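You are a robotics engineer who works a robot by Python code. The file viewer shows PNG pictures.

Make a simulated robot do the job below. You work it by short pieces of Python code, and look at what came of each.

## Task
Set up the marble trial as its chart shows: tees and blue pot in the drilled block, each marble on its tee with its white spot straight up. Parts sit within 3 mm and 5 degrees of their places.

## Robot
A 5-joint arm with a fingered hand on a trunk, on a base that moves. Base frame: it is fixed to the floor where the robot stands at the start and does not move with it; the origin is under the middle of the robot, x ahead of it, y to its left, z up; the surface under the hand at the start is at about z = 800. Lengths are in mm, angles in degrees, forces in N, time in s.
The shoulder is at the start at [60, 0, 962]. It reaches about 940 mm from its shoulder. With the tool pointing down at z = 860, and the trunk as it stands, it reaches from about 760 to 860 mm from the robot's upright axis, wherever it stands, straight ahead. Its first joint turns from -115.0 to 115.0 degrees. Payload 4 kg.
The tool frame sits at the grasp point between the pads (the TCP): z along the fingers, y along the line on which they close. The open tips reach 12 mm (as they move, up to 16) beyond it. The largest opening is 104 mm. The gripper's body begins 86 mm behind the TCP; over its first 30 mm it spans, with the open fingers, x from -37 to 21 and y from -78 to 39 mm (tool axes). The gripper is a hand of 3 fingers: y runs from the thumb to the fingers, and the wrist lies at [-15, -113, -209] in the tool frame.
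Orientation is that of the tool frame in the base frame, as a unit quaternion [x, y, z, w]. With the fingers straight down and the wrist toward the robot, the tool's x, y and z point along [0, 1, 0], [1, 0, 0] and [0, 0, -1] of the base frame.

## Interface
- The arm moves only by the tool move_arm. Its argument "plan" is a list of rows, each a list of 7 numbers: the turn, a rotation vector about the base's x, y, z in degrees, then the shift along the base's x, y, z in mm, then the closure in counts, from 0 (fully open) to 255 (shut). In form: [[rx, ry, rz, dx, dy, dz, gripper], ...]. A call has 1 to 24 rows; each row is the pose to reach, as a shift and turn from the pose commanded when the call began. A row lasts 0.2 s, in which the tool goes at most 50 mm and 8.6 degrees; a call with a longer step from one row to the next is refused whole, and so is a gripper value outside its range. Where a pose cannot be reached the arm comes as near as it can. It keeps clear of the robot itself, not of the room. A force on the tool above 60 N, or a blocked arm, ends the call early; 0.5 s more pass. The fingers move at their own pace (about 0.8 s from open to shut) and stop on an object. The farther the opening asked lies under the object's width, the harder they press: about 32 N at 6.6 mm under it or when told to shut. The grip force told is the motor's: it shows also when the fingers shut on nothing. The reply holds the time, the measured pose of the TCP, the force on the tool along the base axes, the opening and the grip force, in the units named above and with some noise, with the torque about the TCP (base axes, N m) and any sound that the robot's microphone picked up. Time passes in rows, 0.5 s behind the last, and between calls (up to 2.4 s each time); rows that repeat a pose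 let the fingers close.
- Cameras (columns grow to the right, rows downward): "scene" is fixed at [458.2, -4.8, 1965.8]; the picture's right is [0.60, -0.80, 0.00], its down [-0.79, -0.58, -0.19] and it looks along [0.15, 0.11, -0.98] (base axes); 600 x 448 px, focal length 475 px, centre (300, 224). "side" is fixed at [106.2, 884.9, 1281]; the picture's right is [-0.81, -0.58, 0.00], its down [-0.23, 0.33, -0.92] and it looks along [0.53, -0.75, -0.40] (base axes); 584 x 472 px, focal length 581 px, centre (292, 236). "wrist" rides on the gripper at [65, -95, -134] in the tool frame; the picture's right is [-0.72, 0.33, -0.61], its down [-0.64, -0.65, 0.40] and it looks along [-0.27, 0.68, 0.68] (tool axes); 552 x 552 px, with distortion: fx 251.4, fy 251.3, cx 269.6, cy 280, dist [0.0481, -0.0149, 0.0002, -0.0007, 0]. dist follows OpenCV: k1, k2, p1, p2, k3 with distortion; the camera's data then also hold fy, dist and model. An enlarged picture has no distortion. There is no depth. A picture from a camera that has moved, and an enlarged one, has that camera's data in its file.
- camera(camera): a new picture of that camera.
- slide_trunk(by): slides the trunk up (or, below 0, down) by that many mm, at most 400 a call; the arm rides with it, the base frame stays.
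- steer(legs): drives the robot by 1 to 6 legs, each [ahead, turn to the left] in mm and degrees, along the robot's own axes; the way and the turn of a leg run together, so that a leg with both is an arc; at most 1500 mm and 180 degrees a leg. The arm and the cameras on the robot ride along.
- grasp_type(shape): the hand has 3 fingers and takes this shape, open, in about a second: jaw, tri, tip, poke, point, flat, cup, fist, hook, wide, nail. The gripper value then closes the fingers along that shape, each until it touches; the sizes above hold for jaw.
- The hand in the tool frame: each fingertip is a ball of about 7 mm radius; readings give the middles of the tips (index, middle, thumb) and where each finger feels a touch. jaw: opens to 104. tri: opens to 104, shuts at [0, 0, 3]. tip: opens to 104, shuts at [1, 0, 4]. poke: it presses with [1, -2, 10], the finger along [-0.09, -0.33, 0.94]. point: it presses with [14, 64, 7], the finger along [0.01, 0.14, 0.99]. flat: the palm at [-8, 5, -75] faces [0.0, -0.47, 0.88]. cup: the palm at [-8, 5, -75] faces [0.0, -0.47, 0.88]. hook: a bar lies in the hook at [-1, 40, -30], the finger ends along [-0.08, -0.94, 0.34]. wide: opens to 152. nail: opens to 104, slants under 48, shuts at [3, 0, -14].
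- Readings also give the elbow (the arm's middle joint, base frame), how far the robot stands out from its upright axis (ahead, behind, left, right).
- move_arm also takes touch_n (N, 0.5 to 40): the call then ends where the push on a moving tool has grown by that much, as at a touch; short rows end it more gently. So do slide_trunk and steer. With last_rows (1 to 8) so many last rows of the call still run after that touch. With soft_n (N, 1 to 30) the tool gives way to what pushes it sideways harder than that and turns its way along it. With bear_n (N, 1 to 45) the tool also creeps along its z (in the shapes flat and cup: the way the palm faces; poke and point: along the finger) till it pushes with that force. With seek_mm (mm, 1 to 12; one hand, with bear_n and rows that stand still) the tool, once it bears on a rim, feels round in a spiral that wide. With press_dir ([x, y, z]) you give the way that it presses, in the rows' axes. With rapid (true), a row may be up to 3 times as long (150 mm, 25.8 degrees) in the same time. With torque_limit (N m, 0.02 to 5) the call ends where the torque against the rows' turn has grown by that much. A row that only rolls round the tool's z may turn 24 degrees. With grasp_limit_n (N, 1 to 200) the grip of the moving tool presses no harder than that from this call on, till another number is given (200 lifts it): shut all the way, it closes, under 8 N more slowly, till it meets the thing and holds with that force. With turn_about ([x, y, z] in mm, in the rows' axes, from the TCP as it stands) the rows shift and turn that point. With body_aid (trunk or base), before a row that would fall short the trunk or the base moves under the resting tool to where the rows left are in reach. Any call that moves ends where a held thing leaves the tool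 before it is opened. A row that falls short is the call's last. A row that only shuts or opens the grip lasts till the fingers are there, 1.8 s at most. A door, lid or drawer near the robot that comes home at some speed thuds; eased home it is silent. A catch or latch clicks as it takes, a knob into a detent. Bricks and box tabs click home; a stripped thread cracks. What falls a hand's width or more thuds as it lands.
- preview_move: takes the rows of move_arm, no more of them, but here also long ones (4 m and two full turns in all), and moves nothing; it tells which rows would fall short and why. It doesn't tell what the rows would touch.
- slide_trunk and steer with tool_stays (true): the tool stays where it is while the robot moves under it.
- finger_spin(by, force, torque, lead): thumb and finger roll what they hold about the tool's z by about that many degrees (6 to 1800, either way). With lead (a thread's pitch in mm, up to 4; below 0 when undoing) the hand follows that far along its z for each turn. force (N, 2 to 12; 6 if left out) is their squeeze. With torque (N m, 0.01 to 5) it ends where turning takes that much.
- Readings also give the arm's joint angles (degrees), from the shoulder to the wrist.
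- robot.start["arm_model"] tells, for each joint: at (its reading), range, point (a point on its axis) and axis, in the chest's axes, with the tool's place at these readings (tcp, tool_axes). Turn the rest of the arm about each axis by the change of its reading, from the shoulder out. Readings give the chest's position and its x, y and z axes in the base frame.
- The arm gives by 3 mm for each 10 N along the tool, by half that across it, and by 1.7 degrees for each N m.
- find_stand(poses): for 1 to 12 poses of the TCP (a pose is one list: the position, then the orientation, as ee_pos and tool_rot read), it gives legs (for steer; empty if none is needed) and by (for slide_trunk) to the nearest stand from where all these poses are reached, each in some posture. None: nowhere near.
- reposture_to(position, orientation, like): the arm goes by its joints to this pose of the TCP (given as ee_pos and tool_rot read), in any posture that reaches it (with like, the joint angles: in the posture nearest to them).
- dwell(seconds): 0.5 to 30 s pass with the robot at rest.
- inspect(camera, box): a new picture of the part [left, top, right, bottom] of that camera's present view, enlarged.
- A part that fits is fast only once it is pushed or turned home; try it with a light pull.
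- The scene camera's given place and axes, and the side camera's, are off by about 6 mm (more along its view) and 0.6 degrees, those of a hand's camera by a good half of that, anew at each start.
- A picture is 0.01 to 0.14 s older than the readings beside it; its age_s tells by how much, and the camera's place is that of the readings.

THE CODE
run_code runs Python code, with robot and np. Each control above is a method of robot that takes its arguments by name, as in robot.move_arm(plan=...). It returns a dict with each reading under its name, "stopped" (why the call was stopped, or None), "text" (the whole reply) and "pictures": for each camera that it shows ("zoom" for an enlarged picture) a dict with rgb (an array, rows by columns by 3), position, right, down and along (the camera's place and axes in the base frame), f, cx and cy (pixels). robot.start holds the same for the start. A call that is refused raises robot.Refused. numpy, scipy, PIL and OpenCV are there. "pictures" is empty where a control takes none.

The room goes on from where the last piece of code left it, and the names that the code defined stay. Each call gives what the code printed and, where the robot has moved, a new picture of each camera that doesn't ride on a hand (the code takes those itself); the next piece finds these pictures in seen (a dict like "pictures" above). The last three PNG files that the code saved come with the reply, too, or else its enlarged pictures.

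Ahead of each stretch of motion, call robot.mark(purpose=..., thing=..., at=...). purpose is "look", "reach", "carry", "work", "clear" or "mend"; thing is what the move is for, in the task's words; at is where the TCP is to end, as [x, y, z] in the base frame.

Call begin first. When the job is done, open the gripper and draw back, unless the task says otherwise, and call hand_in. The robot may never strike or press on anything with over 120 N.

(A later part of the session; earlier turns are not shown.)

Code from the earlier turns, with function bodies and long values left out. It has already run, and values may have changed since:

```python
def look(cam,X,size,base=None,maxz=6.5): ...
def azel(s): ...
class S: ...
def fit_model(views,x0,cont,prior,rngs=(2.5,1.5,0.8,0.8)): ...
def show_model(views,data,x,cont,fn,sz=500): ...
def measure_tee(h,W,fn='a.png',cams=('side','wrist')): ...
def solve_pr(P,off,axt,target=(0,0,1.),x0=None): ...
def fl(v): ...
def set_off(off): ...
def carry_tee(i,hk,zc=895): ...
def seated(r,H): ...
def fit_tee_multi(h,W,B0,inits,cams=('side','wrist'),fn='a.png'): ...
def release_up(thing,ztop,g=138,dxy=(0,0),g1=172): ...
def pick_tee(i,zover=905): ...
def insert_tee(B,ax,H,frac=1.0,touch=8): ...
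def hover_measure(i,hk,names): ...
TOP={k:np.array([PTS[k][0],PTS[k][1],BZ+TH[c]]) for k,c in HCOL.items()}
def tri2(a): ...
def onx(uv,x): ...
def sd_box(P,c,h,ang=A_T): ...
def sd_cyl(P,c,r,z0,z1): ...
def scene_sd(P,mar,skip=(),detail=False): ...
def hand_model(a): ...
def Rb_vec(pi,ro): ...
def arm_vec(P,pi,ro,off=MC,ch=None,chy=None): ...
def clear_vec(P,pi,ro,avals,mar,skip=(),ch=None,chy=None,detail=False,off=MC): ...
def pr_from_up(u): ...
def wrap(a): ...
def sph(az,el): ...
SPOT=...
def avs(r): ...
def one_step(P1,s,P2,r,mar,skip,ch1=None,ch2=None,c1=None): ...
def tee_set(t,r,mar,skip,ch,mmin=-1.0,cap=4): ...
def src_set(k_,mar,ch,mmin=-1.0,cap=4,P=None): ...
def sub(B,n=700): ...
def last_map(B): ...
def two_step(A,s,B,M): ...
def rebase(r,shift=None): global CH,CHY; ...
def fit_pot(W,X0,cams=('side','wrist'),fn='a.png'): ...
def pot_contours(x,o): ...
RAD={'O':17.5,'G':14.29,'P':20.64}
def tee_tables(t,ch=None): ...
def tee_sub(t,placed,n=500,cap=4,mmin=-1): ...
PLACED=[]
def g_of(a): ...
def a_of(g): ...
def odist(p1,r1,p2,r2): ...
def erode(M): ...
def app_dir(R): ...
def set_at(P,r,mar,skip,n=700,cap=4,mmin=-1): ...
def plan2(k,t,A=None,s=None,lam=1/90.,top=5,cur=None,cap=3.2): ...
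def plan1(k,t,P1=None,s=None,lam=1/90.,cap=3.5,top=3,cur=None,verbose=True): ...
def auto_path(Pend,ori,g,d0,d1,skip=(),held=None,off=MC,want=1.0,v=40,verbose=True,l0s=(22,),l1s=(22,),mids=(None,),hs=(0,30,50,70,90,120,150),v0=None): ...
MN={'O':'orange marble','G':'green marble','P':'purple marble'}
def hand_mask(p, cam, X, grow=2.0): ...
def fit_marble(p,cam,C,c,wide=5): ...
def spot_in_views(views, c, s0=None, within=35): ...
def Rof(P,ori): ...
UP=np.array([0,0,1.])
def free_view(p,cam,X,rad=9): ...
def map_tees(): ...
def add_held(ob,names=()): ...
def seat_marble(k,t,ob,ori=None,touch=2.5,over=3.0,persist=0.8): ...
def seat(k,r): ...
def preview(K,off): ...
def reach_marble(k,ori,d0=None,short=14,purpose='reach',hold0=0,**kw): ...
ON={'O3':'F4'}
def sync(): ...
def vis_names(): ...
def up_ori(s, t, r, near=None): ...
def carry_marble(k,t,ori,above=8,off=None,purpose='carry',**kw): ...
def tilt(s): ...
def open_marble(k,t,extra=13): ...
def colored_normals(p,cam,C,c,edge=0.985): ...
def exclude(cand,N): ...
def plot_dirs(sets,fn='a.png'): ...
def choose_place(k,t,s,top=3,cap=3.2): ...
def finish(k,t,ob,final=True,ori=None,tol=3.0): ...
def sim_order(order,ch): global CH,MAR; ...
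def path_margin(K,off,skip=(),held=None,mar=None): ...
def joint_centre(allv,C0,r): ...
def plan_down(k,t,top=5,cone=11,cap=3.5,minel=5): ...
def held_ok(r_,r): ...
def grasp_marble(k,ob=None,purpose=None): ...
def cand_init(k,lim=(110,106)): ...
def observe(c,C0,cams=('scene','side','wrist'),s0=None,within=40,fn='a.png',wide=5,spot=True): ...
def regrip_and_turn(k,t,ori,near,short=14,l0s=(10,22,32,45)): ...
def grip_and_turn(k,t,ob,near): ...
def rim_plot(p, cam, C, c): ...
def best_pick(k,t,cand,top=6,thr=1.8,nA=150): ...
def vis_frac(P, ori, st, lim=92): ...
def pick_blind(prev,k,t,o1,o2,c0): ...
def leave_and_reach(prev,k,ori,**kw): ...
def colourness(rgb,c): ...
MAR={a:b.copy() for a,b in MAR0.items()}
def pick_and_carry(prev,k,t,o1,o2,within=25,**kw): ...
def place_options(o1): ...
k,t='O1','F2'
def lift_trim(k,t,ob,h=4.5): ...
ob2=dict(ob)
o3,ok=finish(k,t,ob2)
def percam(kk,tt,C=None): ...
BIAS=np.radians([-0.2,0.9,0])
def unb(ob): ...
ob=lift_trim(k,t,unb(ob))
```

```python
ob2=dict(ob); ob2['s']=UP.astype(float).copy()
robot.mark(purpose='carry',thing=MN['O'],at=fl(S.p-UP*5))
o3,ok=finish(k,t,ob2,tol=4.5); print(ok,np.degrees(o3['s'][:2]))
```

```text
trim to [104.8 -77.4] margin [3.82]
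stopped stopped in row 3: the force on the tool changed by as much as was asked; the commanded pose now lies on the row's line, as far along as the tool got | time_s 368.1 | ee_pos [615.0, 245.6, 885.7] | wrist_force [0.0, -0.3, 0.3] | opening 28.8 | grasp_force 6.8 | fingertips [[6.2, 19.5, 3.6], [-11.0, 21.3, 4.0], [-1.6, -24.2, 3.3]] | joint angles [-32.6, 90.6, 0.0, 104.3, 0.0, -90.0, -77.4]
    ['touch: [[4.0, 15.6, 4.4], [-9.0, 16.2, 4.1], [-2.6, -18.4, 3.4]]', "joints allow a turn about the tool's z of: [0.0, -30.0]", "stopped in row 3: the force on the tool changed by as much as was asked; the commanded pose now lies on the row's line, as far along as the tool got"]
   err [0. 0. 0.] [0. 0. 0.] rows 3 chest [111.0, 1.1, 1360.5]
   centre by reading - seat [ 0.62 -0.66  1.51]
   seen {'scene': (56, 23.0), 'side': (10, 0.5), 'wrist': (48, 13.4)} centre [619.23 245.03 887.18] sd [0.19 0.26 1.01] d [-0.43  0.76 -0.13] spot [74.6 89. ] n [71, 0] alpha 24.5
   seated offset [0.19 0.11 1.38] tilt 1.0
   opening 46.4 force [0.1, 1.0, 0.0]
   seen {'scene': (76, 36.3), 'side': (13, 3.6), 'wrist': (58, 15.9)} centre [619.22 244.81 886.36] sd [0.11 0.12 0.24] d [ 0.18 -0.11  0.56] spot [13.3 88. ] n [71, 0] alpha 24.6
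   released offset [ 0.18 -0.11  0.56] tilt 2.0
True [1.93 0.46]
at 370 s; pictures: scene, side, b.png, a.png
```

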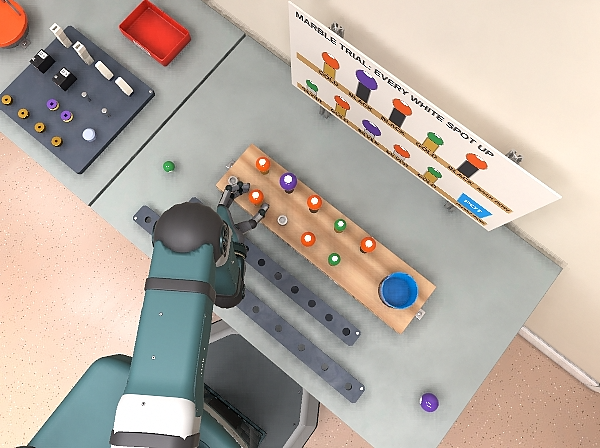

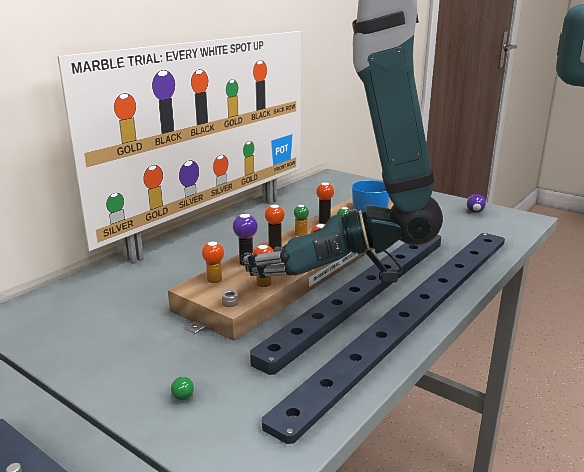

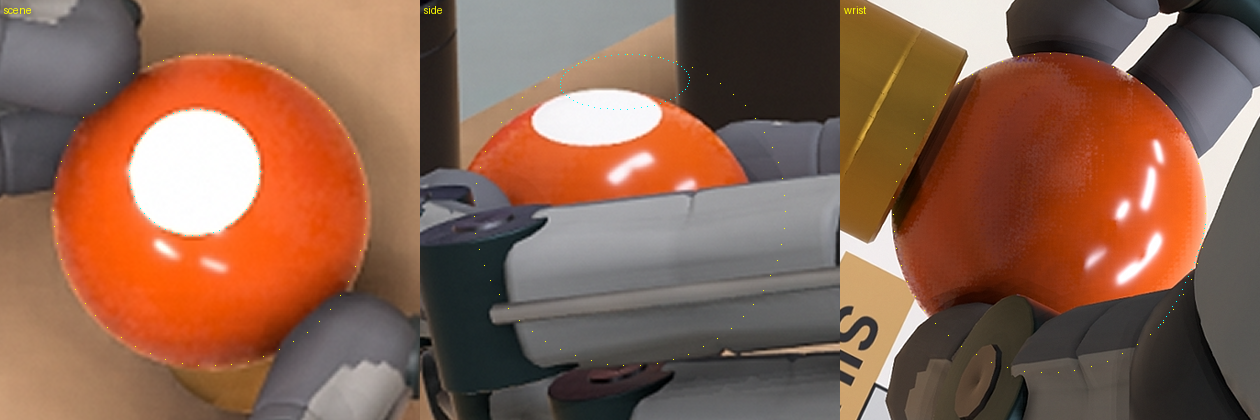

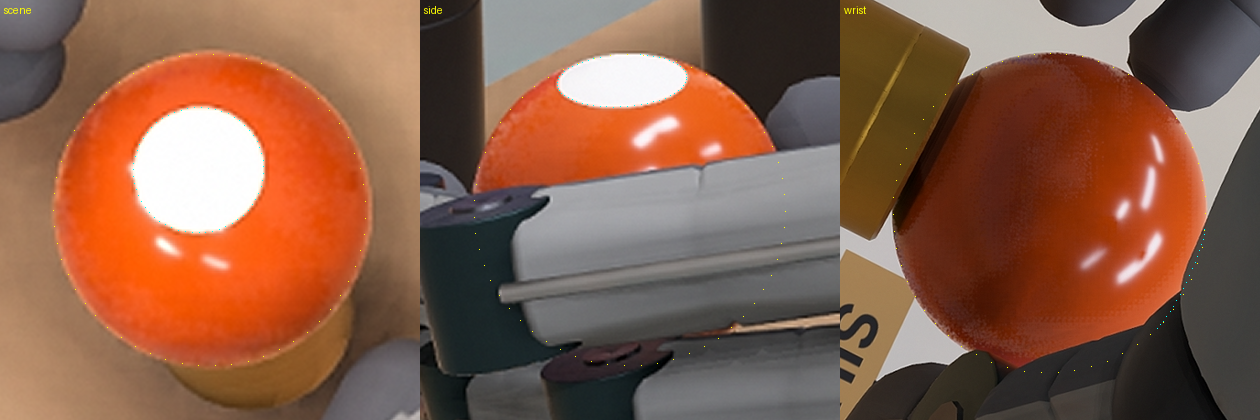

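```python
print(PLACED)
k,t='G3','F1'; r=RAD['G']
o=observe('G',MAR[k],cams=('scene','side'),s0=SPOT[k],within=25); print(azel(SPOT[k]))
MAR[k]=o['X']
print(plan1(k,t,cap=3.5)); pl=plan2(k,t)
```

```text
['F4', 'B4', 'B5', 'F5', 'B3', 'B2', 'B1', 'F2']
   seen {'scene': (95, 40.5), 'side': (103, 44.9)} centre [560.4  487.48 814.16] sd [0.09 0.08 0.13] d [0.01 0.03 0.01] spot [-123.3  -10.6] n [29, 0] alpha 24.3
[-122.  -10.]
   one step ((110.0, 66.0), (148.3, -94.5), -1.9, -7.5, 308)
   one step ((107.0, 60.0), (151.2, -98.7), -1.4, -7.9, 302)
   one step ((110.0, 63.0), (148.3, -97.5), -1.0, -7.9, 305)
(np.float64(-11.412512359849025), (110.0, 66.0), (148.3, -94.5), -1.9, -7.5, 308)
   [(134.0, 27.0), (137.0, -36.0), (122.0, 42.0), (125.0, -48.0)] m [2.2 2.4 2.8 2.3] mid spot [-88.7  15.8] effort 268
   [(131.0, 33.0), (146.0, -21.0), (119.0, 42.0), (131.0, -45.0)] m [1.9 2.3 2.  2. ] mid spot [-94.8  19.5] effort 252
   [(134.0, 27.0), (140.0, -33.0), (119.0, 42.0), (125.0, -48.0)] m [2.2 2.2 2.  2.3] mid spot [-90.1  15.9] effort 264
   [(131.0, 33.0), (143.0, -24.0), (119.0, 42.0), (128.0, -45.0)] m [1.9 2.7 2.  2.5] mid spot [-93.4  19. ] effort 255
   [(131.0, 33.0), (146.0, -24.0), (122.0, 42.0), (131.0, -45.0)] m [1.9 2.  2.8 2. ] mid spot [-92.5  20.8] effort 256
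at 370 s; pictures: a.png
```

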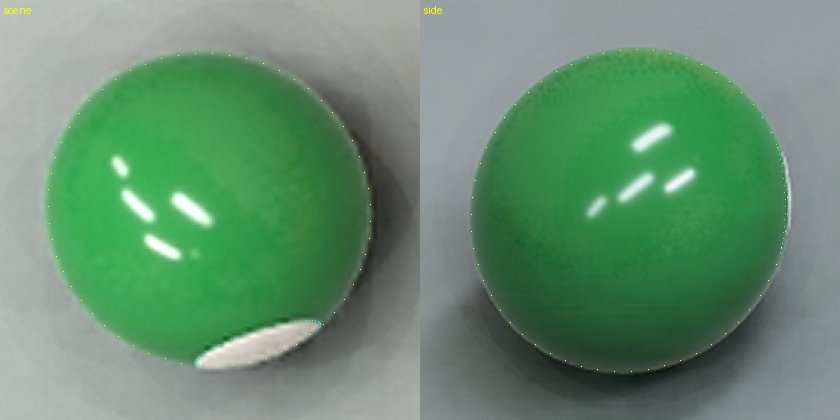

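```python
SPOT[k]=o['s']
ob=pick_and_carry('O1',k,t,pl[0][0],pl[0][1])
```

```text
path (0, 40, 22, None) rows 19 min margin 4.2 at [617. 246. 889. 105. -77. 141.] ends 4.3 8.4
stopped None | time_s 374.0 | ee_pos [559.6, 484.5, 832.0] | wrist_force [0.3, -0.4, -0.4] | opening 41.1 | grasp_force 0.1 | fingertips [[5.8, 27.9, 4.8], [-11.0, 28.3, 3.6], [0.7, -28.3, 2.9]] | joint angles [-48.6, 86.0, 0.0, 79.2, 0.0, -31.2, 26.9]
    ["joints allow a turn about the tool's z of: [0.0, 0.0]"]
   err [ 0.4  -0.58  0.2 ] [-0.08  0.09  0.08] rows 19 chest [111.2, 1.3, 1360.6]
   seen {'scene': (0, 0.0), 'side': (103, 45.8), 'wrist': (77, 31.2)} centre [559.87 487.83 814.45] sd [0.84 0.74 0.87] d [-0.53  0.35  0.28] no spot
   wrist delta [-0.56  0.5  -0.26]
   residual [ 0.57 -1.03 -0.6 ] in tool [-1.31 -0.02  0.18] force [-1.0, 0.3, -0.6]
stopped None | time_s 376.4 | ee_pos [559.3, 487.3, 816.8] | wrist_force [0.7, 0.0, 0.3] | opening 25.0 | grasp_force 5.4 | fingertips [[5.7, 17.9, 4.1], [-12.8, 17.6, 4.3], [0.2, -21.0, 2.6]] | joint angles [-48.9, 88.7, 0.0, 75.9, 0.0, -30.6, 27.1]
    ['mean force: [0.12, -0.15, 0.56]', 'touch: [[3.9, 12.9, 2.7], [-8.7, 13.3, 2.9], [-0.1, -15.2, 3.2]]', "joints allow a turn about the tool's z of: [0.0, 0.0]"]
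   seen {'scene': (0, 0.0), 'side': (67, 27.6), 'wrist': (82, 32.3)} centre [559.19 486.98 814.14] sd [0.85 0.75 0.88] d [-1.21 -0.5  -0.02] no spot
   path (0, 35, 22, None) rows 12 min margin 2.2 at [559. 488. 815. 134.  27. 255.] ends 2.2 8.7
stopped None | time_s 379.1 | ee_pos [620.7, 322.3, 876.4] | wrist_force [0.0, 0.1, -0.9] | opening 23.4 | grasp_force 6.9 | fingertips [[6.2, 17.8, 2.6], [-11.0, 16.9, 4.3], [0.4, -20.3, 2.8]] | joint angles [-36.6, 73.6, 0.0, 98.7, 0.0, -35.1, -36.0]
    ['touch: [[4.3, 12.9, 3.1], [-8.9, 13.7, 4.0], [-0.5, -14.0, 3.0]]', "joints allow a turn about the tool's z of: [0.0, 0.0]"]
   err [ 0.36 -1.85  0.22] [-0.01  0.1   0.02] rows 12 chest [111.4, 1.4, 1360.5]
   expected spot [-89.4  14.5]
   seen {'scene': (35, 13.5), 'side': (37, 12.7), 'wrist': (37, 15.9)} centre [622.9  322.1  874.64] sd [0.13 0.12 0.16] d [-0.05  0.87  0.21] spot [-89.   11.6] n [33, 0, 0] alpha 24.4
   hover offset [ 0.3  -0.98  8.43]
   one step ((122.0, 45.0), (122.1, -51.5), 2.0, 2.1, 179)
   one step ((119.0, 42.0), (122.5, -52.6), 2.0, 2.0, 175)
at 379 s; pictures: scene, side, b.png, a.png
```

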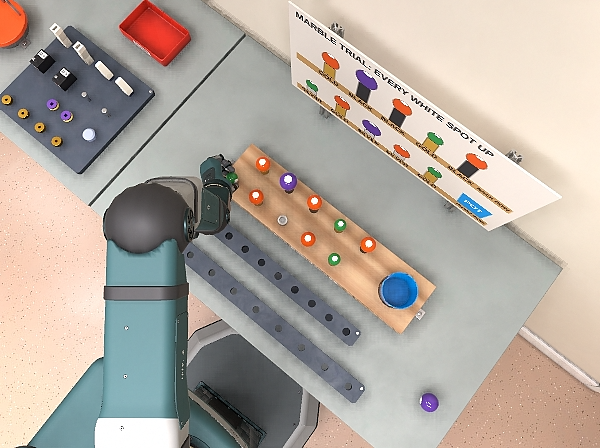

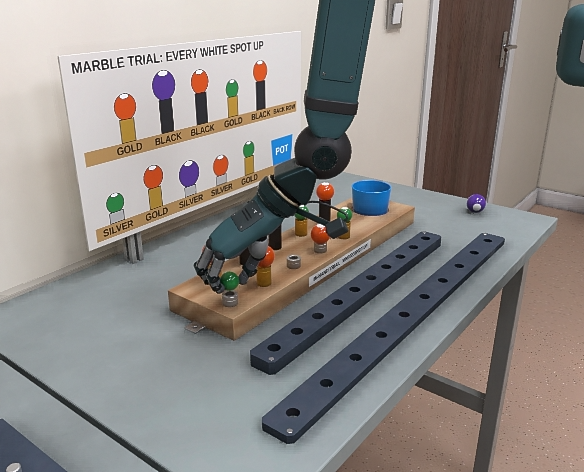

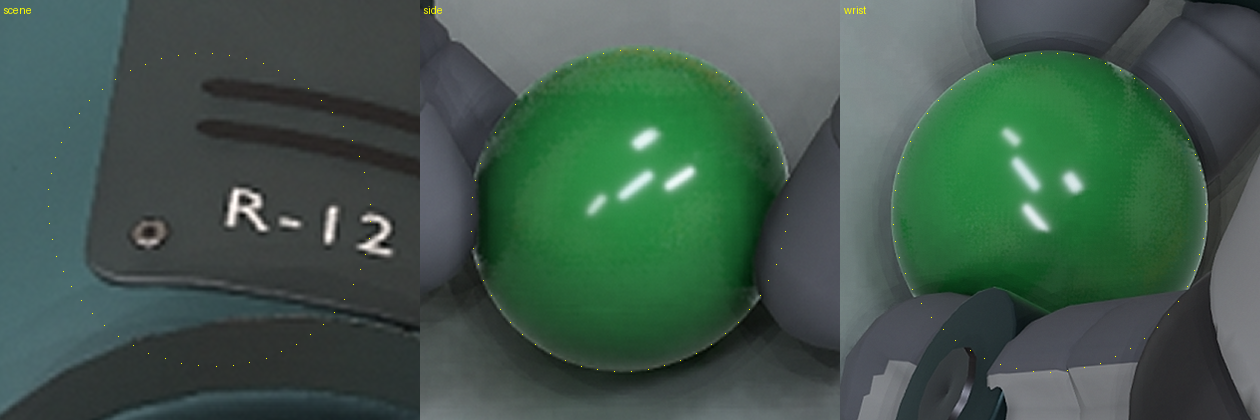

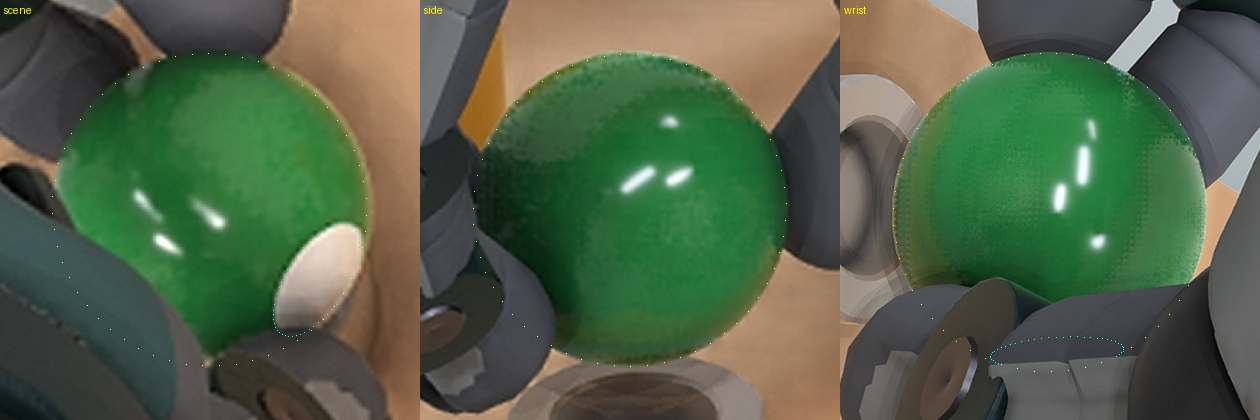

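```python
cp=choose_place(k,t,ob['s'],top=5)
for o_ in [(137,-36),(122,45),(122.1,-51.5)]: print(o_,clear_vec(seat(t,r),*o_,avs(r),MAR,(k,),detail=True)[0::3])
```

```text
[(137.0, -36.0), (137.0, -36.0), (119.0, 42.0), (122.0, -51.0)] m [3.2 2.4 2.  2. ] mid spot [-89.   11.6] effort 173
   [(137.0, -36.0), (137.0, -36.0), (122.0, 45.0), (122.0, -51.0)] m [3.2 2.4 2.  2. ] mid spot [-89.   11.6] effort 178
   [(137.0, -36.0), (134.0, -39.0), (119.0, 42.0), (122.0, -51.0)] m [3.2 2.5 2.  2. ] mid spot [-87.4  11.6] effort 178
   [(137.0, -36.0), (140.0, -33.0), (122.0, 45.0), (122.0, -51.0)] m [3.2 2.2 2.  2. ] mid spot [-90.7  11.7] effort 179
   [(137.0, -36.0), (140.0, -33.0), (119.0, 42.0), (125.0, -51.0)] m [3.2 2.2 2.  1.9] mid spot [-90.7  11.7] effort 174
(137, -36) (array([2.36]), [('joint', array([49.05])), ('F1', 0, 4.9)])
(122, 45) (array([2.]), [('joint', array([47.24])), ('mO1', 22, 9.0), ('mO5', 8, 7.4), ('F1', 2, 5.7)])
(122.1, -51.5) (array([2.07]), [('joint', array([46.59])), ('F1', 2, 4.6)])
at 379 s; pictures: none, as the robot has not moved
```

```python
o3,ok=finish(k,t,ob,final=False); print(ok, azel(SPOT[k]))
r1=plan1(k,t,cap=4.3)
```

```text
stopped stopped in row 4: the force on the tool changed by as much as was asked; the commanded pose now lies on the row's line, as far along as the tool got | time_s 380.6 | ee_pos [620.6, 324.3, 867.8] | wrist_force [-0.3, -0.3, 0.7] | opening 23.9 | grasp_force 7.3 | fingertips [[6.2, 17.8, 2.6], [-11.0, 16.9, 4.3], [0.1, -20.0, 3.3]] | joint angles [-36.8, 75.1, 0.0, 97.3, 0.0, -35.4, -35.9]
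    ['touch: [[4.0, 12.7, 3.0], [-8.9, 12.2, 3.1], [-0.5, -14.9, 3.6]]', "joints allow a turn about the tool's z of: [0.0, 0.0]", "stopped in row 4: the force on the tool changed by as much as was asked; the commanded pose now lies on the row's line, as far along as the tool got"]
   err [0. 0. 0.] [0. 0. 0.] rows 4 chest [111.0, 1.2, 1360.5]
   centre by reading - seat [ 0.2   1.02 -0.18]
   seen {'scene': (27, 7.8), 'side': (32, 10.0), 'wrist': (37, 13.4)} centre [622.78 323.36 866.34] sd [0.14 0.12 0.19] d [-0.02 -0.75  0.3 ] spot [-88.3  11.5] n [32, 0, 0] alpha 24.4
   seated offset [0.18 0.28 0.13] tilt 78.5
   opening 40.0 force [0.5, 0.4, 0.4]
   seen {'scene': (39, 13.8), 'side': (37, 13.4), 'wrist': (44, 17.3)} centre [622.88 323.07 866.19] sd [0.13 0.13 0.18] d [ 0.28 -0.01 -0.02] spot [-87.6  12.2] n [30, 0, 20] alpha 24.3
   released offset [ 0.28 -0.01 -0.02] tilt 77.8
True [-87.6  12.2]
   one step ((122.0, 42.0), (121.4, -53.1), 2.8, 2.1, 174)
   one step ((119.0, 42.0), (121.6, -51.3), 2.0, 1.9, 173)
   one step ((119.0, 39.0), (121.7, -54.4), 1.6, 1.8, 170)
at 382 s; pictures: scene, side, b.png, a.png
```

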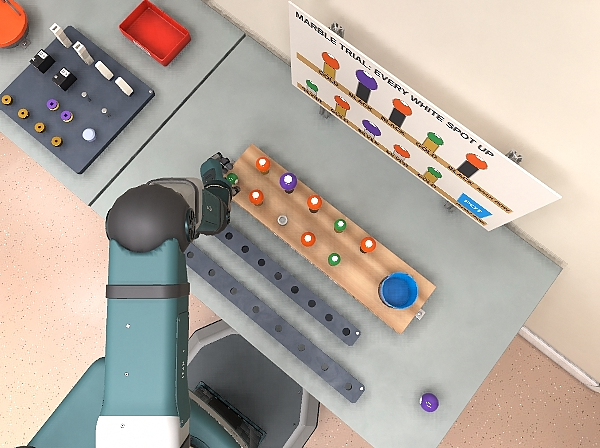

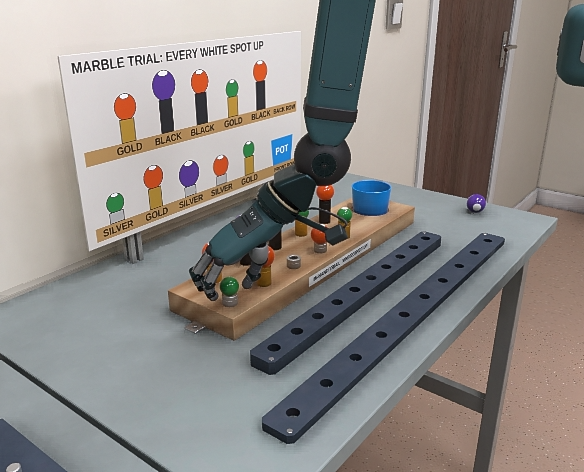

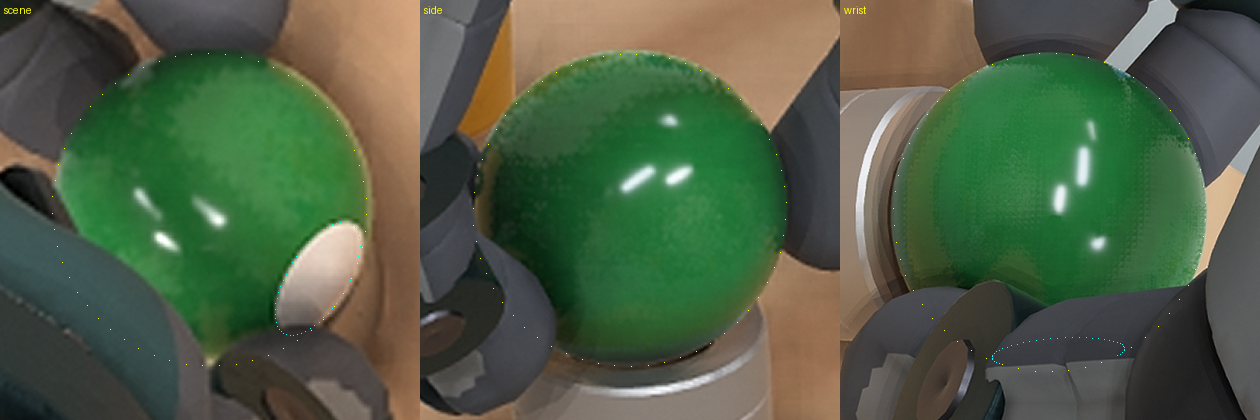

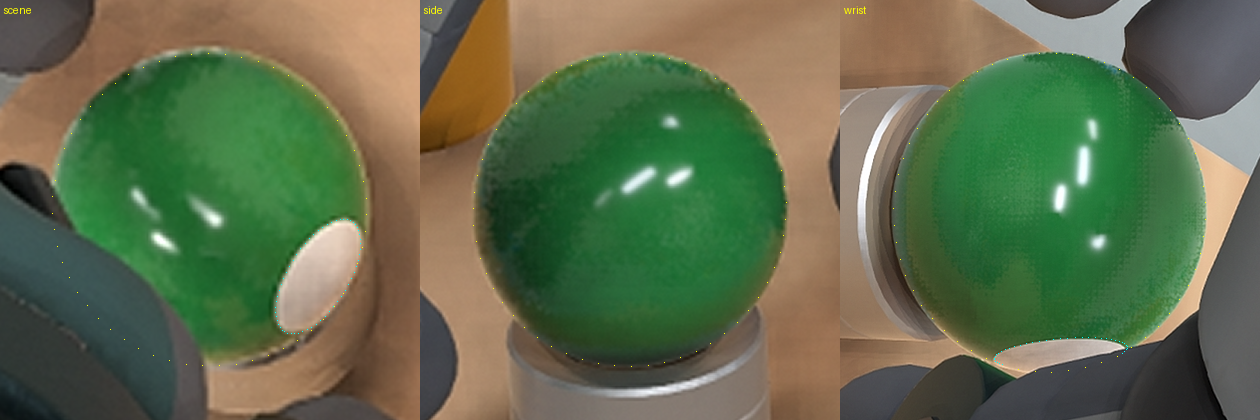

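```python
TOP[t]=TOP[t]+np.array([0.25,0.0,0]); MAR[k]=seat(t,r)
ob=regrip_and_turn(k,t,r1[1],r1[2]); print(np.degrees(ob['s'][:2]))
```

```text
path (0, 10, 4, None) rows 15 min margin 4.4 at [624. 323. 865. 137. -36. 156.] ends 4.4 7.8
stopped None | time_s 385.1 | ee_pos [619.6, 318.0, 882.3] | wrist_force [0.0, 0.0, 0.6] | opening 40.9 | grasp_force 0.1 | fingertips [[6.0, 27.1, 3.8], [-10.6, 28.1, 3.9], [0.3, -27.9, 3.4]] | joint angles [-31.7, 80.9, 0.0, 102.5, 0.0, -61.2, 41.7]
    ["joints allow a turn about the tool's z of: [0.0, 0.0]"]
   err [ 0.53 -0.53 -0.88] [-0.2  -0.01  0.15] rows 15 chest [111.2, 1.3, 1360.5]
   seen {'scene': (61, 29.9), 'side': (66, 30.1), 'wrist': (62, 29.5)} centre [623.05 323.13 866.32] sd [0.11 0.12 0.15] d [0.21 0.05 0.11] spot [-83.9  21.5] n [17, 0, 6] alpha 24.5
   wrist delta [ 0.48 -0.98  0.22]
   residual [ 0.61 -0.15  0.31] in tool [-0.    0.66 -0.24] force [1.0, 0.5, 0.1]
stopped None | time_s 387.4 | ee_pos [622.7, 321.5, 870.5] | wrist_force [0.3, 0.0, 0.9] | opening 24.3 | grasp_force 6.7 | fingertips [[6.3, 20.1, 3.7], [-10.3, 18.5, 3.9], [1.1, -19.1, 2.8]] | joint angles [-32.0, 83.0, 0.0, 99.8, 0.0, -60.6, 41.8]
    ['mean force: [0.32, 0.06, -0.03]', 'touch: [[3.8, 15.0, 3.7], [-7.9, 13.2, 4.4], [0.2, -13.1, 3.2]]', "joints allow a turn about the tool's z of: [0.0, 0.0]"]
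   seen {'scene': (39, 11.0), 'side': (56, 25.1), 'wrist': (61, 29.6)} centre [623.02 323.11 866.46] sd [0.13 0.13 0.18] d [0.18 0.03 0.25] spot [-82.5  23.9] n [15, 0, 6] alpha 24.5
   final [121.5 -53.5] [1.98] [('joint', array([46.68])), ('F1', 0, 4.5)]
   path (0, 12, 4, None) rows 17 min margin 3.2 at [622. 322. 868. 122.  42. 255.] ends 3.2 8.5
stopped None | time_s 391.3 | ee_pos [620.4, 325.2, 874.7] | wrist_force [0.5, 0.0, -1.5] | opening 23.1 | grasp_force 7.0 | fingertips [[6.1, 18.5, 3.6], [-10.3, 18.5, 3.9], [1.1, -19.1, 2.8]] | joint angles [-37.9, 80.3, 0.0, 101.2, 0.0, -60.0, -53.9]
    ['touch: [[4.8, 15.1, 4.3], [-8.8, 13.6, 4.4], [-0.5, -13.8, 2.7]]', "joints allow a turn about the tool's z of: [0.0, 0.0]"]
   err [ 0.52  1.57 -0.51] [-0.2  -0.24  0.51] rows 17 chest [111.2, 1.3, 1360.5]
   expected spot [140.3  89.7]
   seen {'scene': (62, 18.4), 'side': (0, 0.0), 'wrist': (28, 6.3)} centre [623.18 324.52 874.35] sd [0.2  0.36 1.1 ] d [-0.19 -0.16  0.63] spot [-75.6  89.4] n [72, 25] alpha 24.4
   hover offset [0.34 1.44 8.13] tilt 0.6
[ 0.15 -0.58]
at 391 s; pictures: scene, side, b.png, a.png
```

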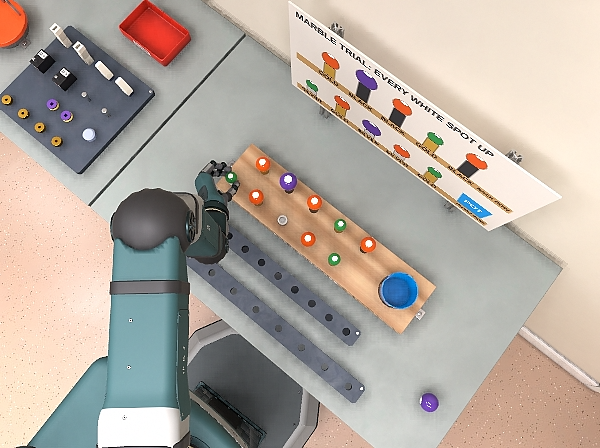

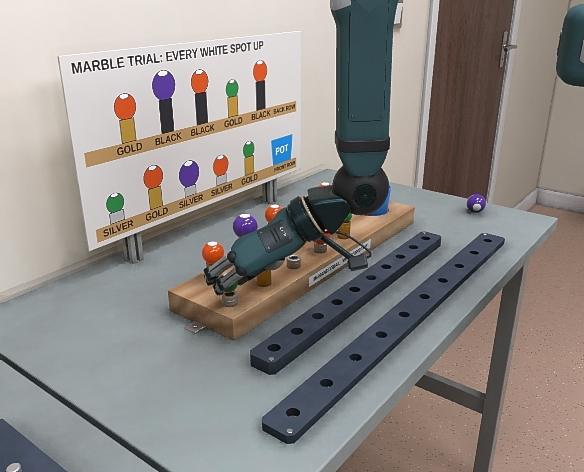

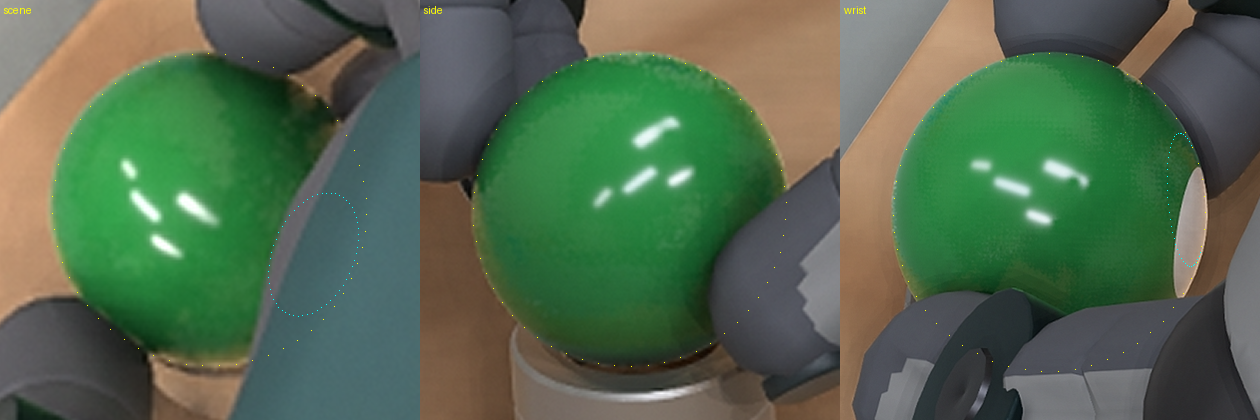

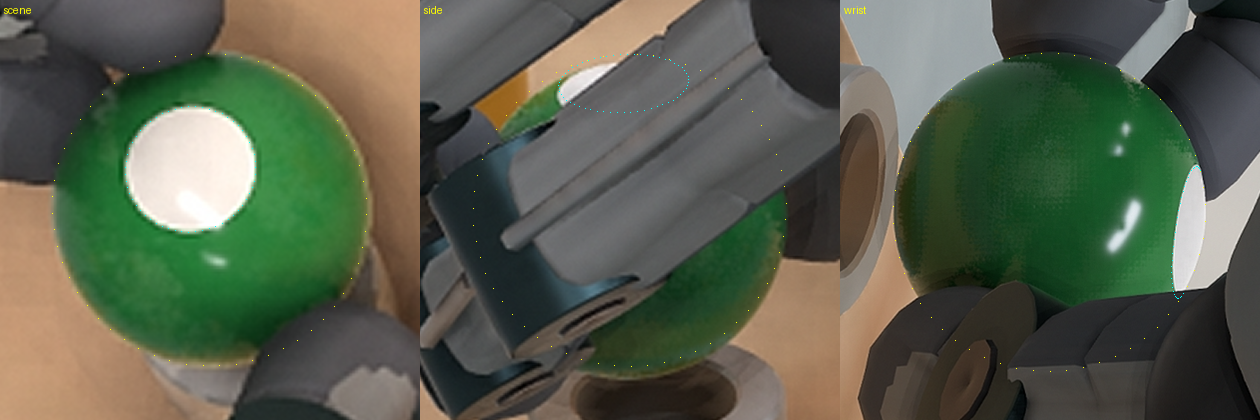

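```python
o3,ok=finish(k,t,ob); print(ok,np.degrees(o3['s'][:2]))
if ok: PLACED.append(t)
```

```text
trim to [121.7 -54.2] margin [1.8]
stopped stopped in row 4: the force on the tool changed by as much as was asked; the commanded pose now lies on the row's line, as far along as the tool got | time_s 392.6 | ee_pos [621.1, 322.2, 868.5] | wrist_force [0.9, -0.4, 1.9] | opening 23.6 | grasp_force 6.9 | fingertips [[6.1, 18.5, 3.6], [-10.3, 18.5, 3.9], [1.1, -19.1, 2.8]] | joint angles [-37.8, 81.4, 0.0, 100.3, 0.0, -60.2, -54.4]
    ['touch: [[4.4, 14.0, 4.1], [-8.3, 13.0, 4.3], [0.8, -13.9, 2.2]]', "joints allow a turn about the tool's z of: [0.0, 0.0]", "stopped in row 4: the force on the tool changed by as much as was asked; the commanded pose now lies on the row's line, as far along as the tool got"]
   err [0. 0. 0.] [0. 0. 0.] rows 4 chest [111.0, 1.2, 1360.5]
   centre by reading - seat [ 1.03 -1.57  1.95]
   seen {'scene': (38, 12.0), 'side': (0, 0.0), 'wrist': (26, 4.5)} centre [623.25 322.63 867.18] sd [0.24 0.37 1.11] d [-0.64  1.13 -0.98] spot [-171.6   86.6] n [72, 26] alpha 24.2
   seated offset [ 0.4  -0.45  0.97] tilt 3.4
   NOT RELEASED
False [-3.37 -0.5 ]
at 393 s; pictures: scene, side, b.png
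```

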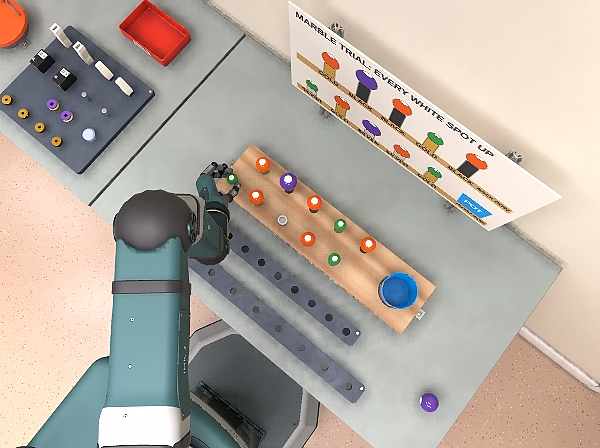

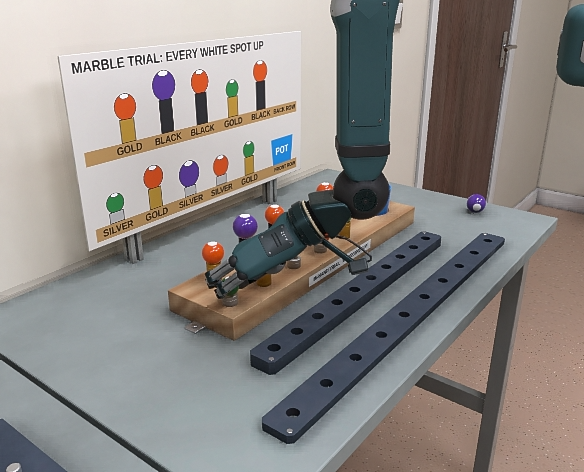

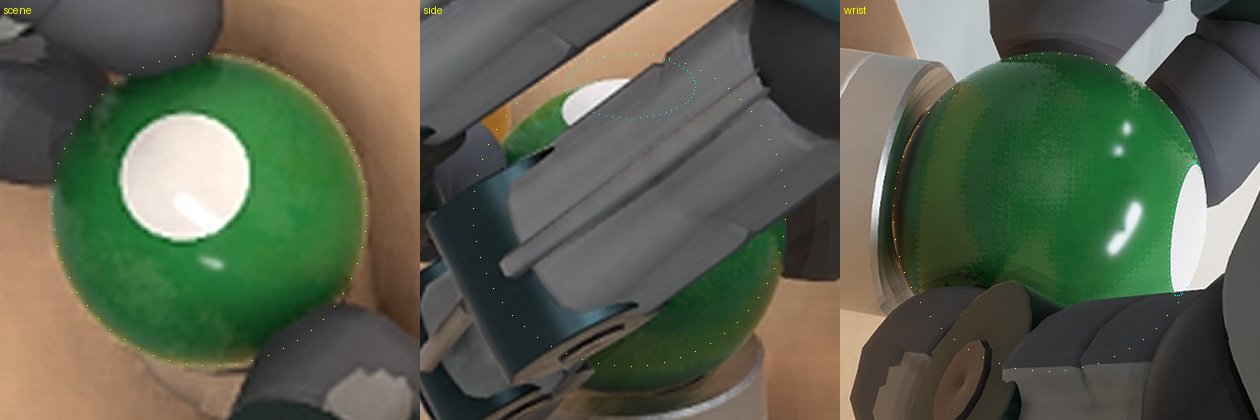

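```python
open_marble(k,t); o3=observe('G',seat(t,r),s0=UP,within=25,wide=3); print(o3['X']-seat(t,r),tilt(o3['s']),np.degrees(o3['s'][:2])); SPOT[k]=o3['s']
print(percam(k,t))
o3=observe('G',seat(t,r),s0=UP,within=25,wide=3)
```

```text
opening 40.8 force [0.7, -0.4, 0.3]
   seen {'scene': (58, 28.0), 'side': (0, 0.0), 'wrist': (35, 12.2)} centre [622.86 322.5  866.98] sd [0.2  0.36 1.1 ] d [ 0.02 -0.59  0.76] spot [-173.6   88. ] n [72, 30] alpha 24.5
[ 0.02 -0.59  0.76] 2.0 [-1.97 -0.22]
{'scene': (59, 72, array([-2. , -0.2])), 'side': (0, 0, None)}
   seen {'scene': (60, 28.0), 'side': (0, 0.0), 'wrist': (35, 12.2)} centre [622.89 322.52 866.97] sd [0.2  0.36 1.1 ] d [ 0.05 -0.56  0.76] spot [-171.1   87.9] n [72, 30] alpha 24.4
at 394 s; pictures: scene, side, a.png
```

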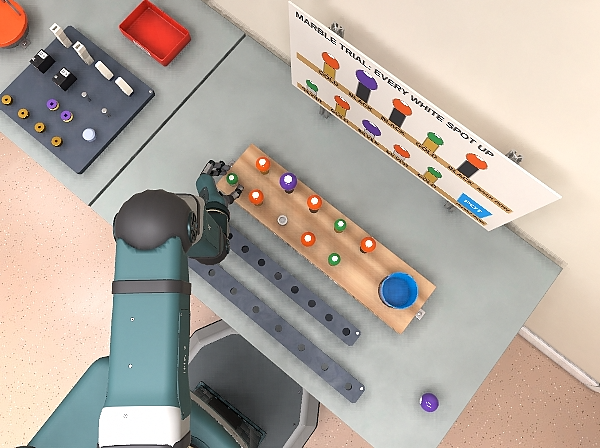

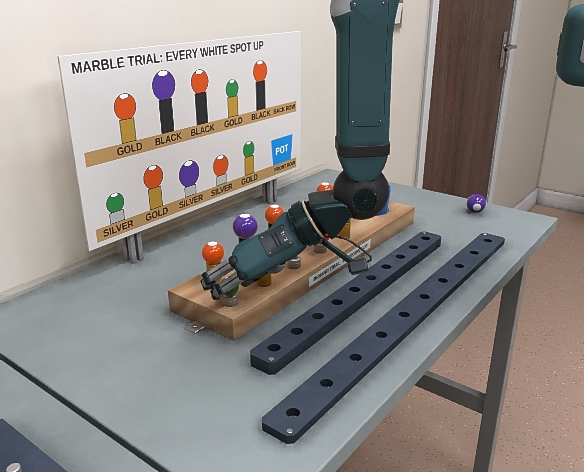

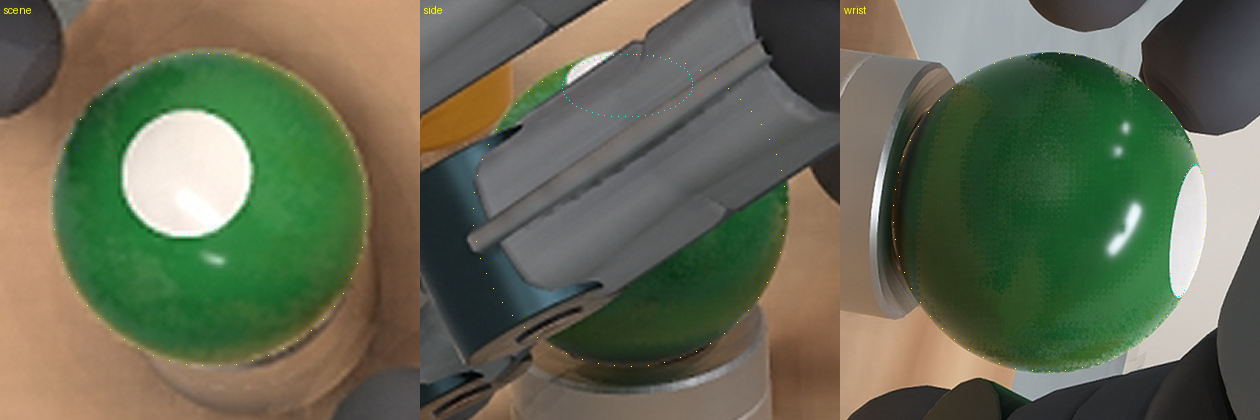

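```python
PLACED.append(t)
k,t='P2','F3'; r=RAD['P']
o=observe('P',MAR[k],cams=('scene','side'),s0=SPOT[k],within=25); print(azel(SPOT[k]))
MAR[k]=o['X']; SPOT[k]=o['s']
print(plan1(k,t,cap=3.5)); pl=plan2(k,t,top=8)
```

```text
seen {'scene': (96, 38.7), 'side': (103, 47.1)} centre [ 480.96 -355.24  820.71] sd [0.08 0.13 0.13] d [ 0.   -0.31 -0.1 ] spot [114.7  -6.3] n [26, 72] alpha 24.6
[115.  -6.]
   one step ((116.0, -81.0), (217.9, -115.5), -1.6, -0.2, 135)
   one step ((116.0, -78.0), (142.2, 67.7), -0.3, -0.7, 172)
   one step ((116.0, -81.0), (142.1, 64.5), -1.6, -1.3, 175)
(np.float64(-3.053201100161231), (116.0, -81.0), (217.9, -115.5), -1.6, -0.2, 135)
   [(116.0, -66.0), (215.0, -117.0), (209.0, -138.0), (212.0, -117.0)] m [3.2 3.2 3.2 3.2] mid spot [-71.4  79.4] effort 127
   [(116.0, -66.0), (212.0, -117.0), (206.0, -141.0), (212.0, -120.0)] m [3.2 3.2 3.2 3.2] mid spot [-86.4  78.6] effort 129
   [(116.0, -66.0), (212.0, -120.0), (206.0, -141.0), (212.0, -117.0)] m [3.2 3.2 3.2 3.2] mid spot [-81.4  77.1] effort 130
   [(116.0, -66.0), (215.0, -117.0), (209.0, -141.0), (212.0, -120.0)] m [3.2 3.2 3.2 3.2] mid spot [-71.4  79.4] effort 130
   [(116.0, -66.0), (203.0, -123.0), (197.0, -144.0), (212.0, -117.0)] m [3.2 3.2 3.2 3.2] mid spot [-105.    71.5] effort 132
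   [(116.0, -66.0), (215.0, -117.0), (209.0, -144.0), (212.0, -123.0)] m [3.2 3.2 3.2 3.2] mid spot [-71.4  79.4] effort 133
   [(116.0, -66.0), (203.0, -123.0), (197.0, -147.0), (212.0, -120.0)] m [3.2 3.2 3.2 3.2] mid spot [-105.    71.5] effort 135
   [(116.0, -66.0), (212.0, -117.0), (206.0, -147.0), (212.0, -126.0)] m [3.2 3.2 3.2 3.2] mid spot [-86.4  78.6] effort 135
at 394 s; pictures: a.png
```

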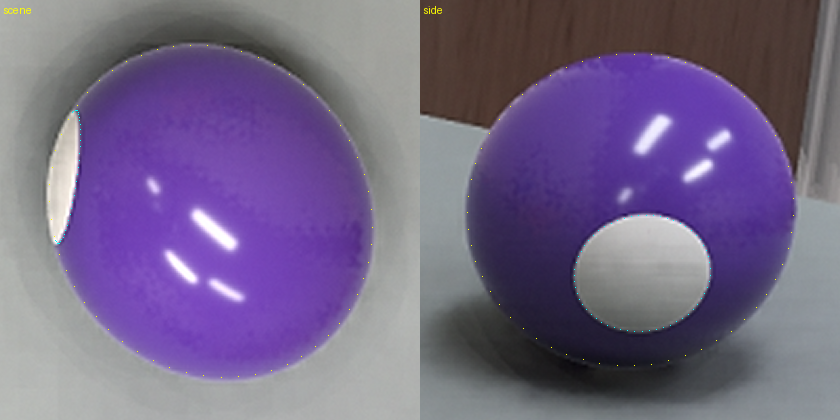

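```python
for o_ in [(116,-81),(116,-78),(116,-75),(116,-72),(116,-66),(119,-75),(113,-75)]:
    m1,R1,q1,d1=clear_vec(MAR[k],*o_,avs(r),MAR,(k,),detail=True); st=R1[0].T@SPOT[k]; pi,ro=pr_from_up(st)
    print(o_,m1,d1)
    for a,b in ((pi[0],ro[0]),(360-pi[0],wrap(ro[0]+180))):
        m2,R2,q2,d2=clear_vec(seat(t,r),a,b,avs(r),MAR,(k,),detail=True); print('     ',round(a,1),round(b,1),m2,q2,d2)
```

```text
(116, -81) [-1.56] [('joint', array([31.72])), ('table', 0, 0.9), ('mrk', 27, 9.4), ('table', 0, 2.0)]
      142.1 64.5 [-1.3] [[-15.73  73.61 113.38 -44.88  64.52]] [('joint', array([33.62])), ('mO2', 7, 3.7), ('mO3', 8, 7.5)]
      217.9 -115.5 [-0.18] [[ -25.16   97.8    35.01   85.08 -115.48]] [('joint', array([0.82])), ('mO1', 12, 6.1)]
(116, -78) [-0.3] [('joint', array([31.81])), ('table', 0, 2.2), ('mrk', 27, 8.7), ('table', 0, 3.0)]
      142.2 67.7 [-0.72] [[-15.71  73.82 113.45 -45.1   67.69]] [('joint', array([33.55])), ('mO2', 7, 5.4), ('mO3', 8, 4.3), ('F3', 1, 6.1)]
      217.8 -112.3 [-3.47] [[ -25.18   98.65   33.41   85.76 -112.31]] [('joint', array([-0.1])), ('mO1', 12, 2.5), ('F3', 1, 6.1)]
(116, -75) [0.97] [('joint', array([31.89])), ('table', 0, 3.5), ('mrk', 27, 8.5), ('table', 0, 4.0)]
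      142.2 70.9 [-3.91] [[-15.7   74.02 113.52 -45.31  70.88]] [('joint', array([33.48])), ('mO2', 7, 7.5), ('mO3', 8, 1.1), ('F3', 1, 5.4)]
      217.8 -109.1 [-7.12] [[ -25.18   99.57   31.68   86.51 -109.12]] [('joint', array([-1.03])), ('mO1', 12, -1.1), ('F3', 1, 5.4)]
(116, -72) [1.84] [('joint', array([31.97])), ('table', 0, 4.7), ('mrk', 27, 8.8), ('table', 0, 5.0)]
      142.3 74.1 [-6.97] [[-15.71  74.23 113.59 -45.5   74.09]] [('joint', array([33.41])), ('mO3', 8, -2.0), ('F3', 1, 4.6)]
      217.7 -105.9 [-10.79] [[ -25.17  100.58   29.78   87.33 -105.91]] [('joint', array([-1.96])), ('mO1', 12, -4.8), ('F3', 1, 4.6)]
(116, -66) [3.96] [('joint', array([32.13])), ('mrk', 27, 11.0)]
      142.5 80.5 [-12.49] [[-15.77  74.63 113.71 -45.87  80.55]] [('joint', array([33.29])), ('mO3', 8, -7.5), ('F3', 1, 3.1)]
      217.5 -99.5 [-18.08] [[-25.11 102.98  25.2   89.35 -99.45]] [('joint', array([-3.8])), ('mO1', 12, -12.1), ('F3', 1, 3.1)]
(119, -75) [0.07] [('joint', array([35.67])), ('table', 0, 2.6), ('table', 0, 3.3)]
      139.7 72.9 [-6.13] [[-15.7   75.37 113.85 -49.5   72.91]] [('joint', array([33.15])), ('mO3', 8, -1.1), ('F3', 1, 5.3)]
      220.3 -107.1 [-10.62] [[ -25.18  109.7    12.31   98.27 -107.09]] [('joint', array([-6.79])), ('mO1', 12, -4.6), ('mP1', 16, 8.7), ('F3', 1, 5.3)]
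(113, -75) [-7.45] [('joint', array([28.27])), ('table', 27, 8.8), ('mrk', 27, -0.4), ('table', 0, 4.7)]
      144.7 68.5 [-1.29] [[-15.7   72.81 113.   -41.12  68.54]] [('joint', array([34.])), ('mO2', 7, 5.1), ('mO3', 8, 3.7), ('F3', 1, 5.6)]
      215.3 -111.5 [-3.25] [[ -25.18   94.69   40.86   79.76 -111.46]] [('joint', array([4.77])), ('mO1', 12, 2.7), ('F3', 1, 5.6)]
at 394 s; pictures: none, as the robot has not moved
```

```python
_sa=set_at
def set_at(*a,**kw):
    D=_sa(*a,**kw); m=D['pi']<172; return {x:y[m] for x,y in D.items()}
pl=plan2(k,t,top=5,cap=3.2); print(); pl4=plan2(k,t,top=5,cap=4.3)
for o_ in pl4[0][1:]: print(o_,clear_vec(seat(t,r),*o_,avs(r),MAR,(k,),detail=True)[0::3])
```

```text
   [(116.0, -66.0), (128.0, 60.0), (113.0, 45.0), (128.0, 60.0)] m [3.2 3.2 3.2 3.2] mid spot [157.8  69.7] effort 137
   [(116.0, -63.0), (140.0, 12.0), (113.0, 12.0), (128.0, 60.0)] m [3.2 3.2 3.2 3.2] mid spot [140.2  46.9] effort 138
   [(116.0, -66.0), (128.0, 57.0), (113.0, 42.0), (128.0, 60.0)] m [3.2 3.2 3.2 3.2] mid spot [154.9  68.2] effort 138
   [(116.0, -63.0), (140.0, 12.0), (113.0, 9.0), (128.0, 57.0)] m [3.2 3.2 3.2 3.2] mid spot [140.2  46.9] effort 138
   [(116.0, -57.0), (128.0, 45.0), (110.0, 27.0), (128.0, 60.0)] m [3.2 3.2 3.2 3.2] mid spot [146.4  55.6] effort 138

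   [(119.0, -63.0), (128.0, 45.0), (110.0, 27.0), (125.0, 57.0)] m [4.3 4.3 4.3 4.3] mid spot [142.1  58.8] effort 139
   [(116.0, -60.0), (128.0, 45.0), (110.0, 30.0), (128.0, 60.0)] m [4.3 4.3 4.3 4.3] mid spot [146.8  57.6] effort 136
   [(116.0, -57.0), (128.0, 45.0), (110.0, 27.0), (128.0, 60.0)] m [4.3 4.3 4.3 4.3] mid spot [146.4  55.6] effort 138
   [(116.0, -63.0), (128.0, 57.0), (113.0, 36.0), (128.0, 57.0)] m [4.3 4.3 4.3 4.3] mid spot [152.6  66.4] effort 141
   [(116.0, -63.0), (128.0, 60.0), (113.0, 42.0), (128.0, 60.0)] m [4.3 4.3 4.3 4.3] mid spot [154.9  68. ] effort 138
(128.0, 45.0) (array([6.5]), [('joint', array([33.09]))])
(110.0, 27.0) (array([4.42]), [('joint', array([23.92]))])
(125.0, 57.0) (array([6.32]), [('joint', array([33.86]))])
at 394 s; pictures: none, as the robot has not moved
```

```python
ob=pick_and_carry('G3',k,t,pl4[0][0],pl4[0][1])
```

```text
path (70, 40, 22, None) rows 23 min margin 1.3 at [605. 296. 916. 121. -55. 126.] ends 4.6 6.8
stopped None | time_s 399.0 | ee_pos [480.6, -344.4, 834.3] | wrist_force [0.3, 0.9, 0.0] | opening 51.7 | grasp_force 0.0 | fingertips [[5.9, 33.4, 3.7], [-10.1, 33.2, 3.9], [0.1, -34.1, 2.8]] | joint angles [45.2, 90.1, 0.0, 107.3, 0.0, -78.6, -63.0]
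    ["joints allow a turn about the tool's z of: [0.0, 0.0]"]
   err [0.45 0.81 0.35] [-0.07 -0.11 -0.02] rows 23 chest [111.2, 1.0, 1360.5]
   seen {'scene': (81, 34.2), 'side': (50, 22.0), 'wrist': (57, 23.4)} centre [ 480.97 -355.22  820.75] sd [0.09 0.13 0.15] d [0.02 0.02 0.04] spot [114.2  -6.5] n [26, 72, 72] alpha 24.7
   wrist delta [ 0.8  -0.03  1.85]
   residual [-1.66  0.18 -0.67] in tool [ 0.6  -1.68  0.26] force [0.2, -1.3, -0.6]
stopped None | time_s 401.3 | ee_pos [479.7, -351.0, 822.7] | wrist_force [-0.3, 0.4, 0.6] | opening 35.8 | grasp_force 6.7 | fingertips [[6.0, 26.0, 3.9], [-11.2, 24.6, 3.7], [0.2, -24.9, 2.9]] | joint angles [45.7, 91.6, 0.0, 104.7, 0.0, -77.5, -63.0]
    ['mean force: [0.03, 0.04, -0.03]', 'touch: [[4.9, 21.5, 3.0], [-9.6, 19.8, 3.9], [-0.8, -20.1, 3.5]]', "joints allow a turn about the tool's z of: [0.0, 0.0]"]
   seen {'scene': (52, 17.6), 'side': (29, 12.1), 'wrist': (30, 9.4)} centre [ 480.49 -355.12  820.71] sd [0.11 0.16 0.19] d [-0.47  0.12 -0.  ] spot [114.1  -5.4] n [27, 72, 72] alpha 24.5
   turned by 1.1
   path (50, 35, 35, None) rows 20 min margin 6.5 at [ 481. -355.  822.  119.  -63.  255.] ends 6.5 9.0
stopped None | time_s 405.8 | ee_pos [616.0, 167.1, 882.5] | wrist_force [-0.8, 0.4, -1.1] | opening 34.9 | grasp_force 6.6 | fingertips [[6.2, 24.7, 3.9], [-11.1, 24.4, 3.8], [0.2, -24.9, 2.9]] | joint angles [-16.3, 78.2, 0.0, 114.8, 0.0, -65.0, 45.0]
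    ['touch: [[4.8, 21.4, 4.5], [-9.0, 19.5, 3.4], [-0.1, -21.4, 4.1]]', "joints allow a turn about the tool's z of: [0.0, 0.0]"]
   err [-0.1   0.4  -1.83] [-0.12  0.01 -0.02] rows 20 chest [111.2, 1.3, 1360.5]
   expected spot [143.4  59.6]
   seen {'scene': (14, 3.0), 'side': (52, 24.0), 'wrist': (47, 20.1)} centre [616.99 168.49 878.84] sd [0.18 0.2  0.19] d [ 0.66  1.17 -0.51] spot [144.2  59.5] n [68, 72] alpha 24.4
   hover offset [0.56 1.56 5.66]
   one step ((113.0, 27.0), (128.3, 58.0), 5.5, 4.2, 58)
   one step ((110.0, 27.0), (125.7, 56.9), 4.4, 5.9, 59)
at 406 s; pictures: scene, side, b.png, a.png
```

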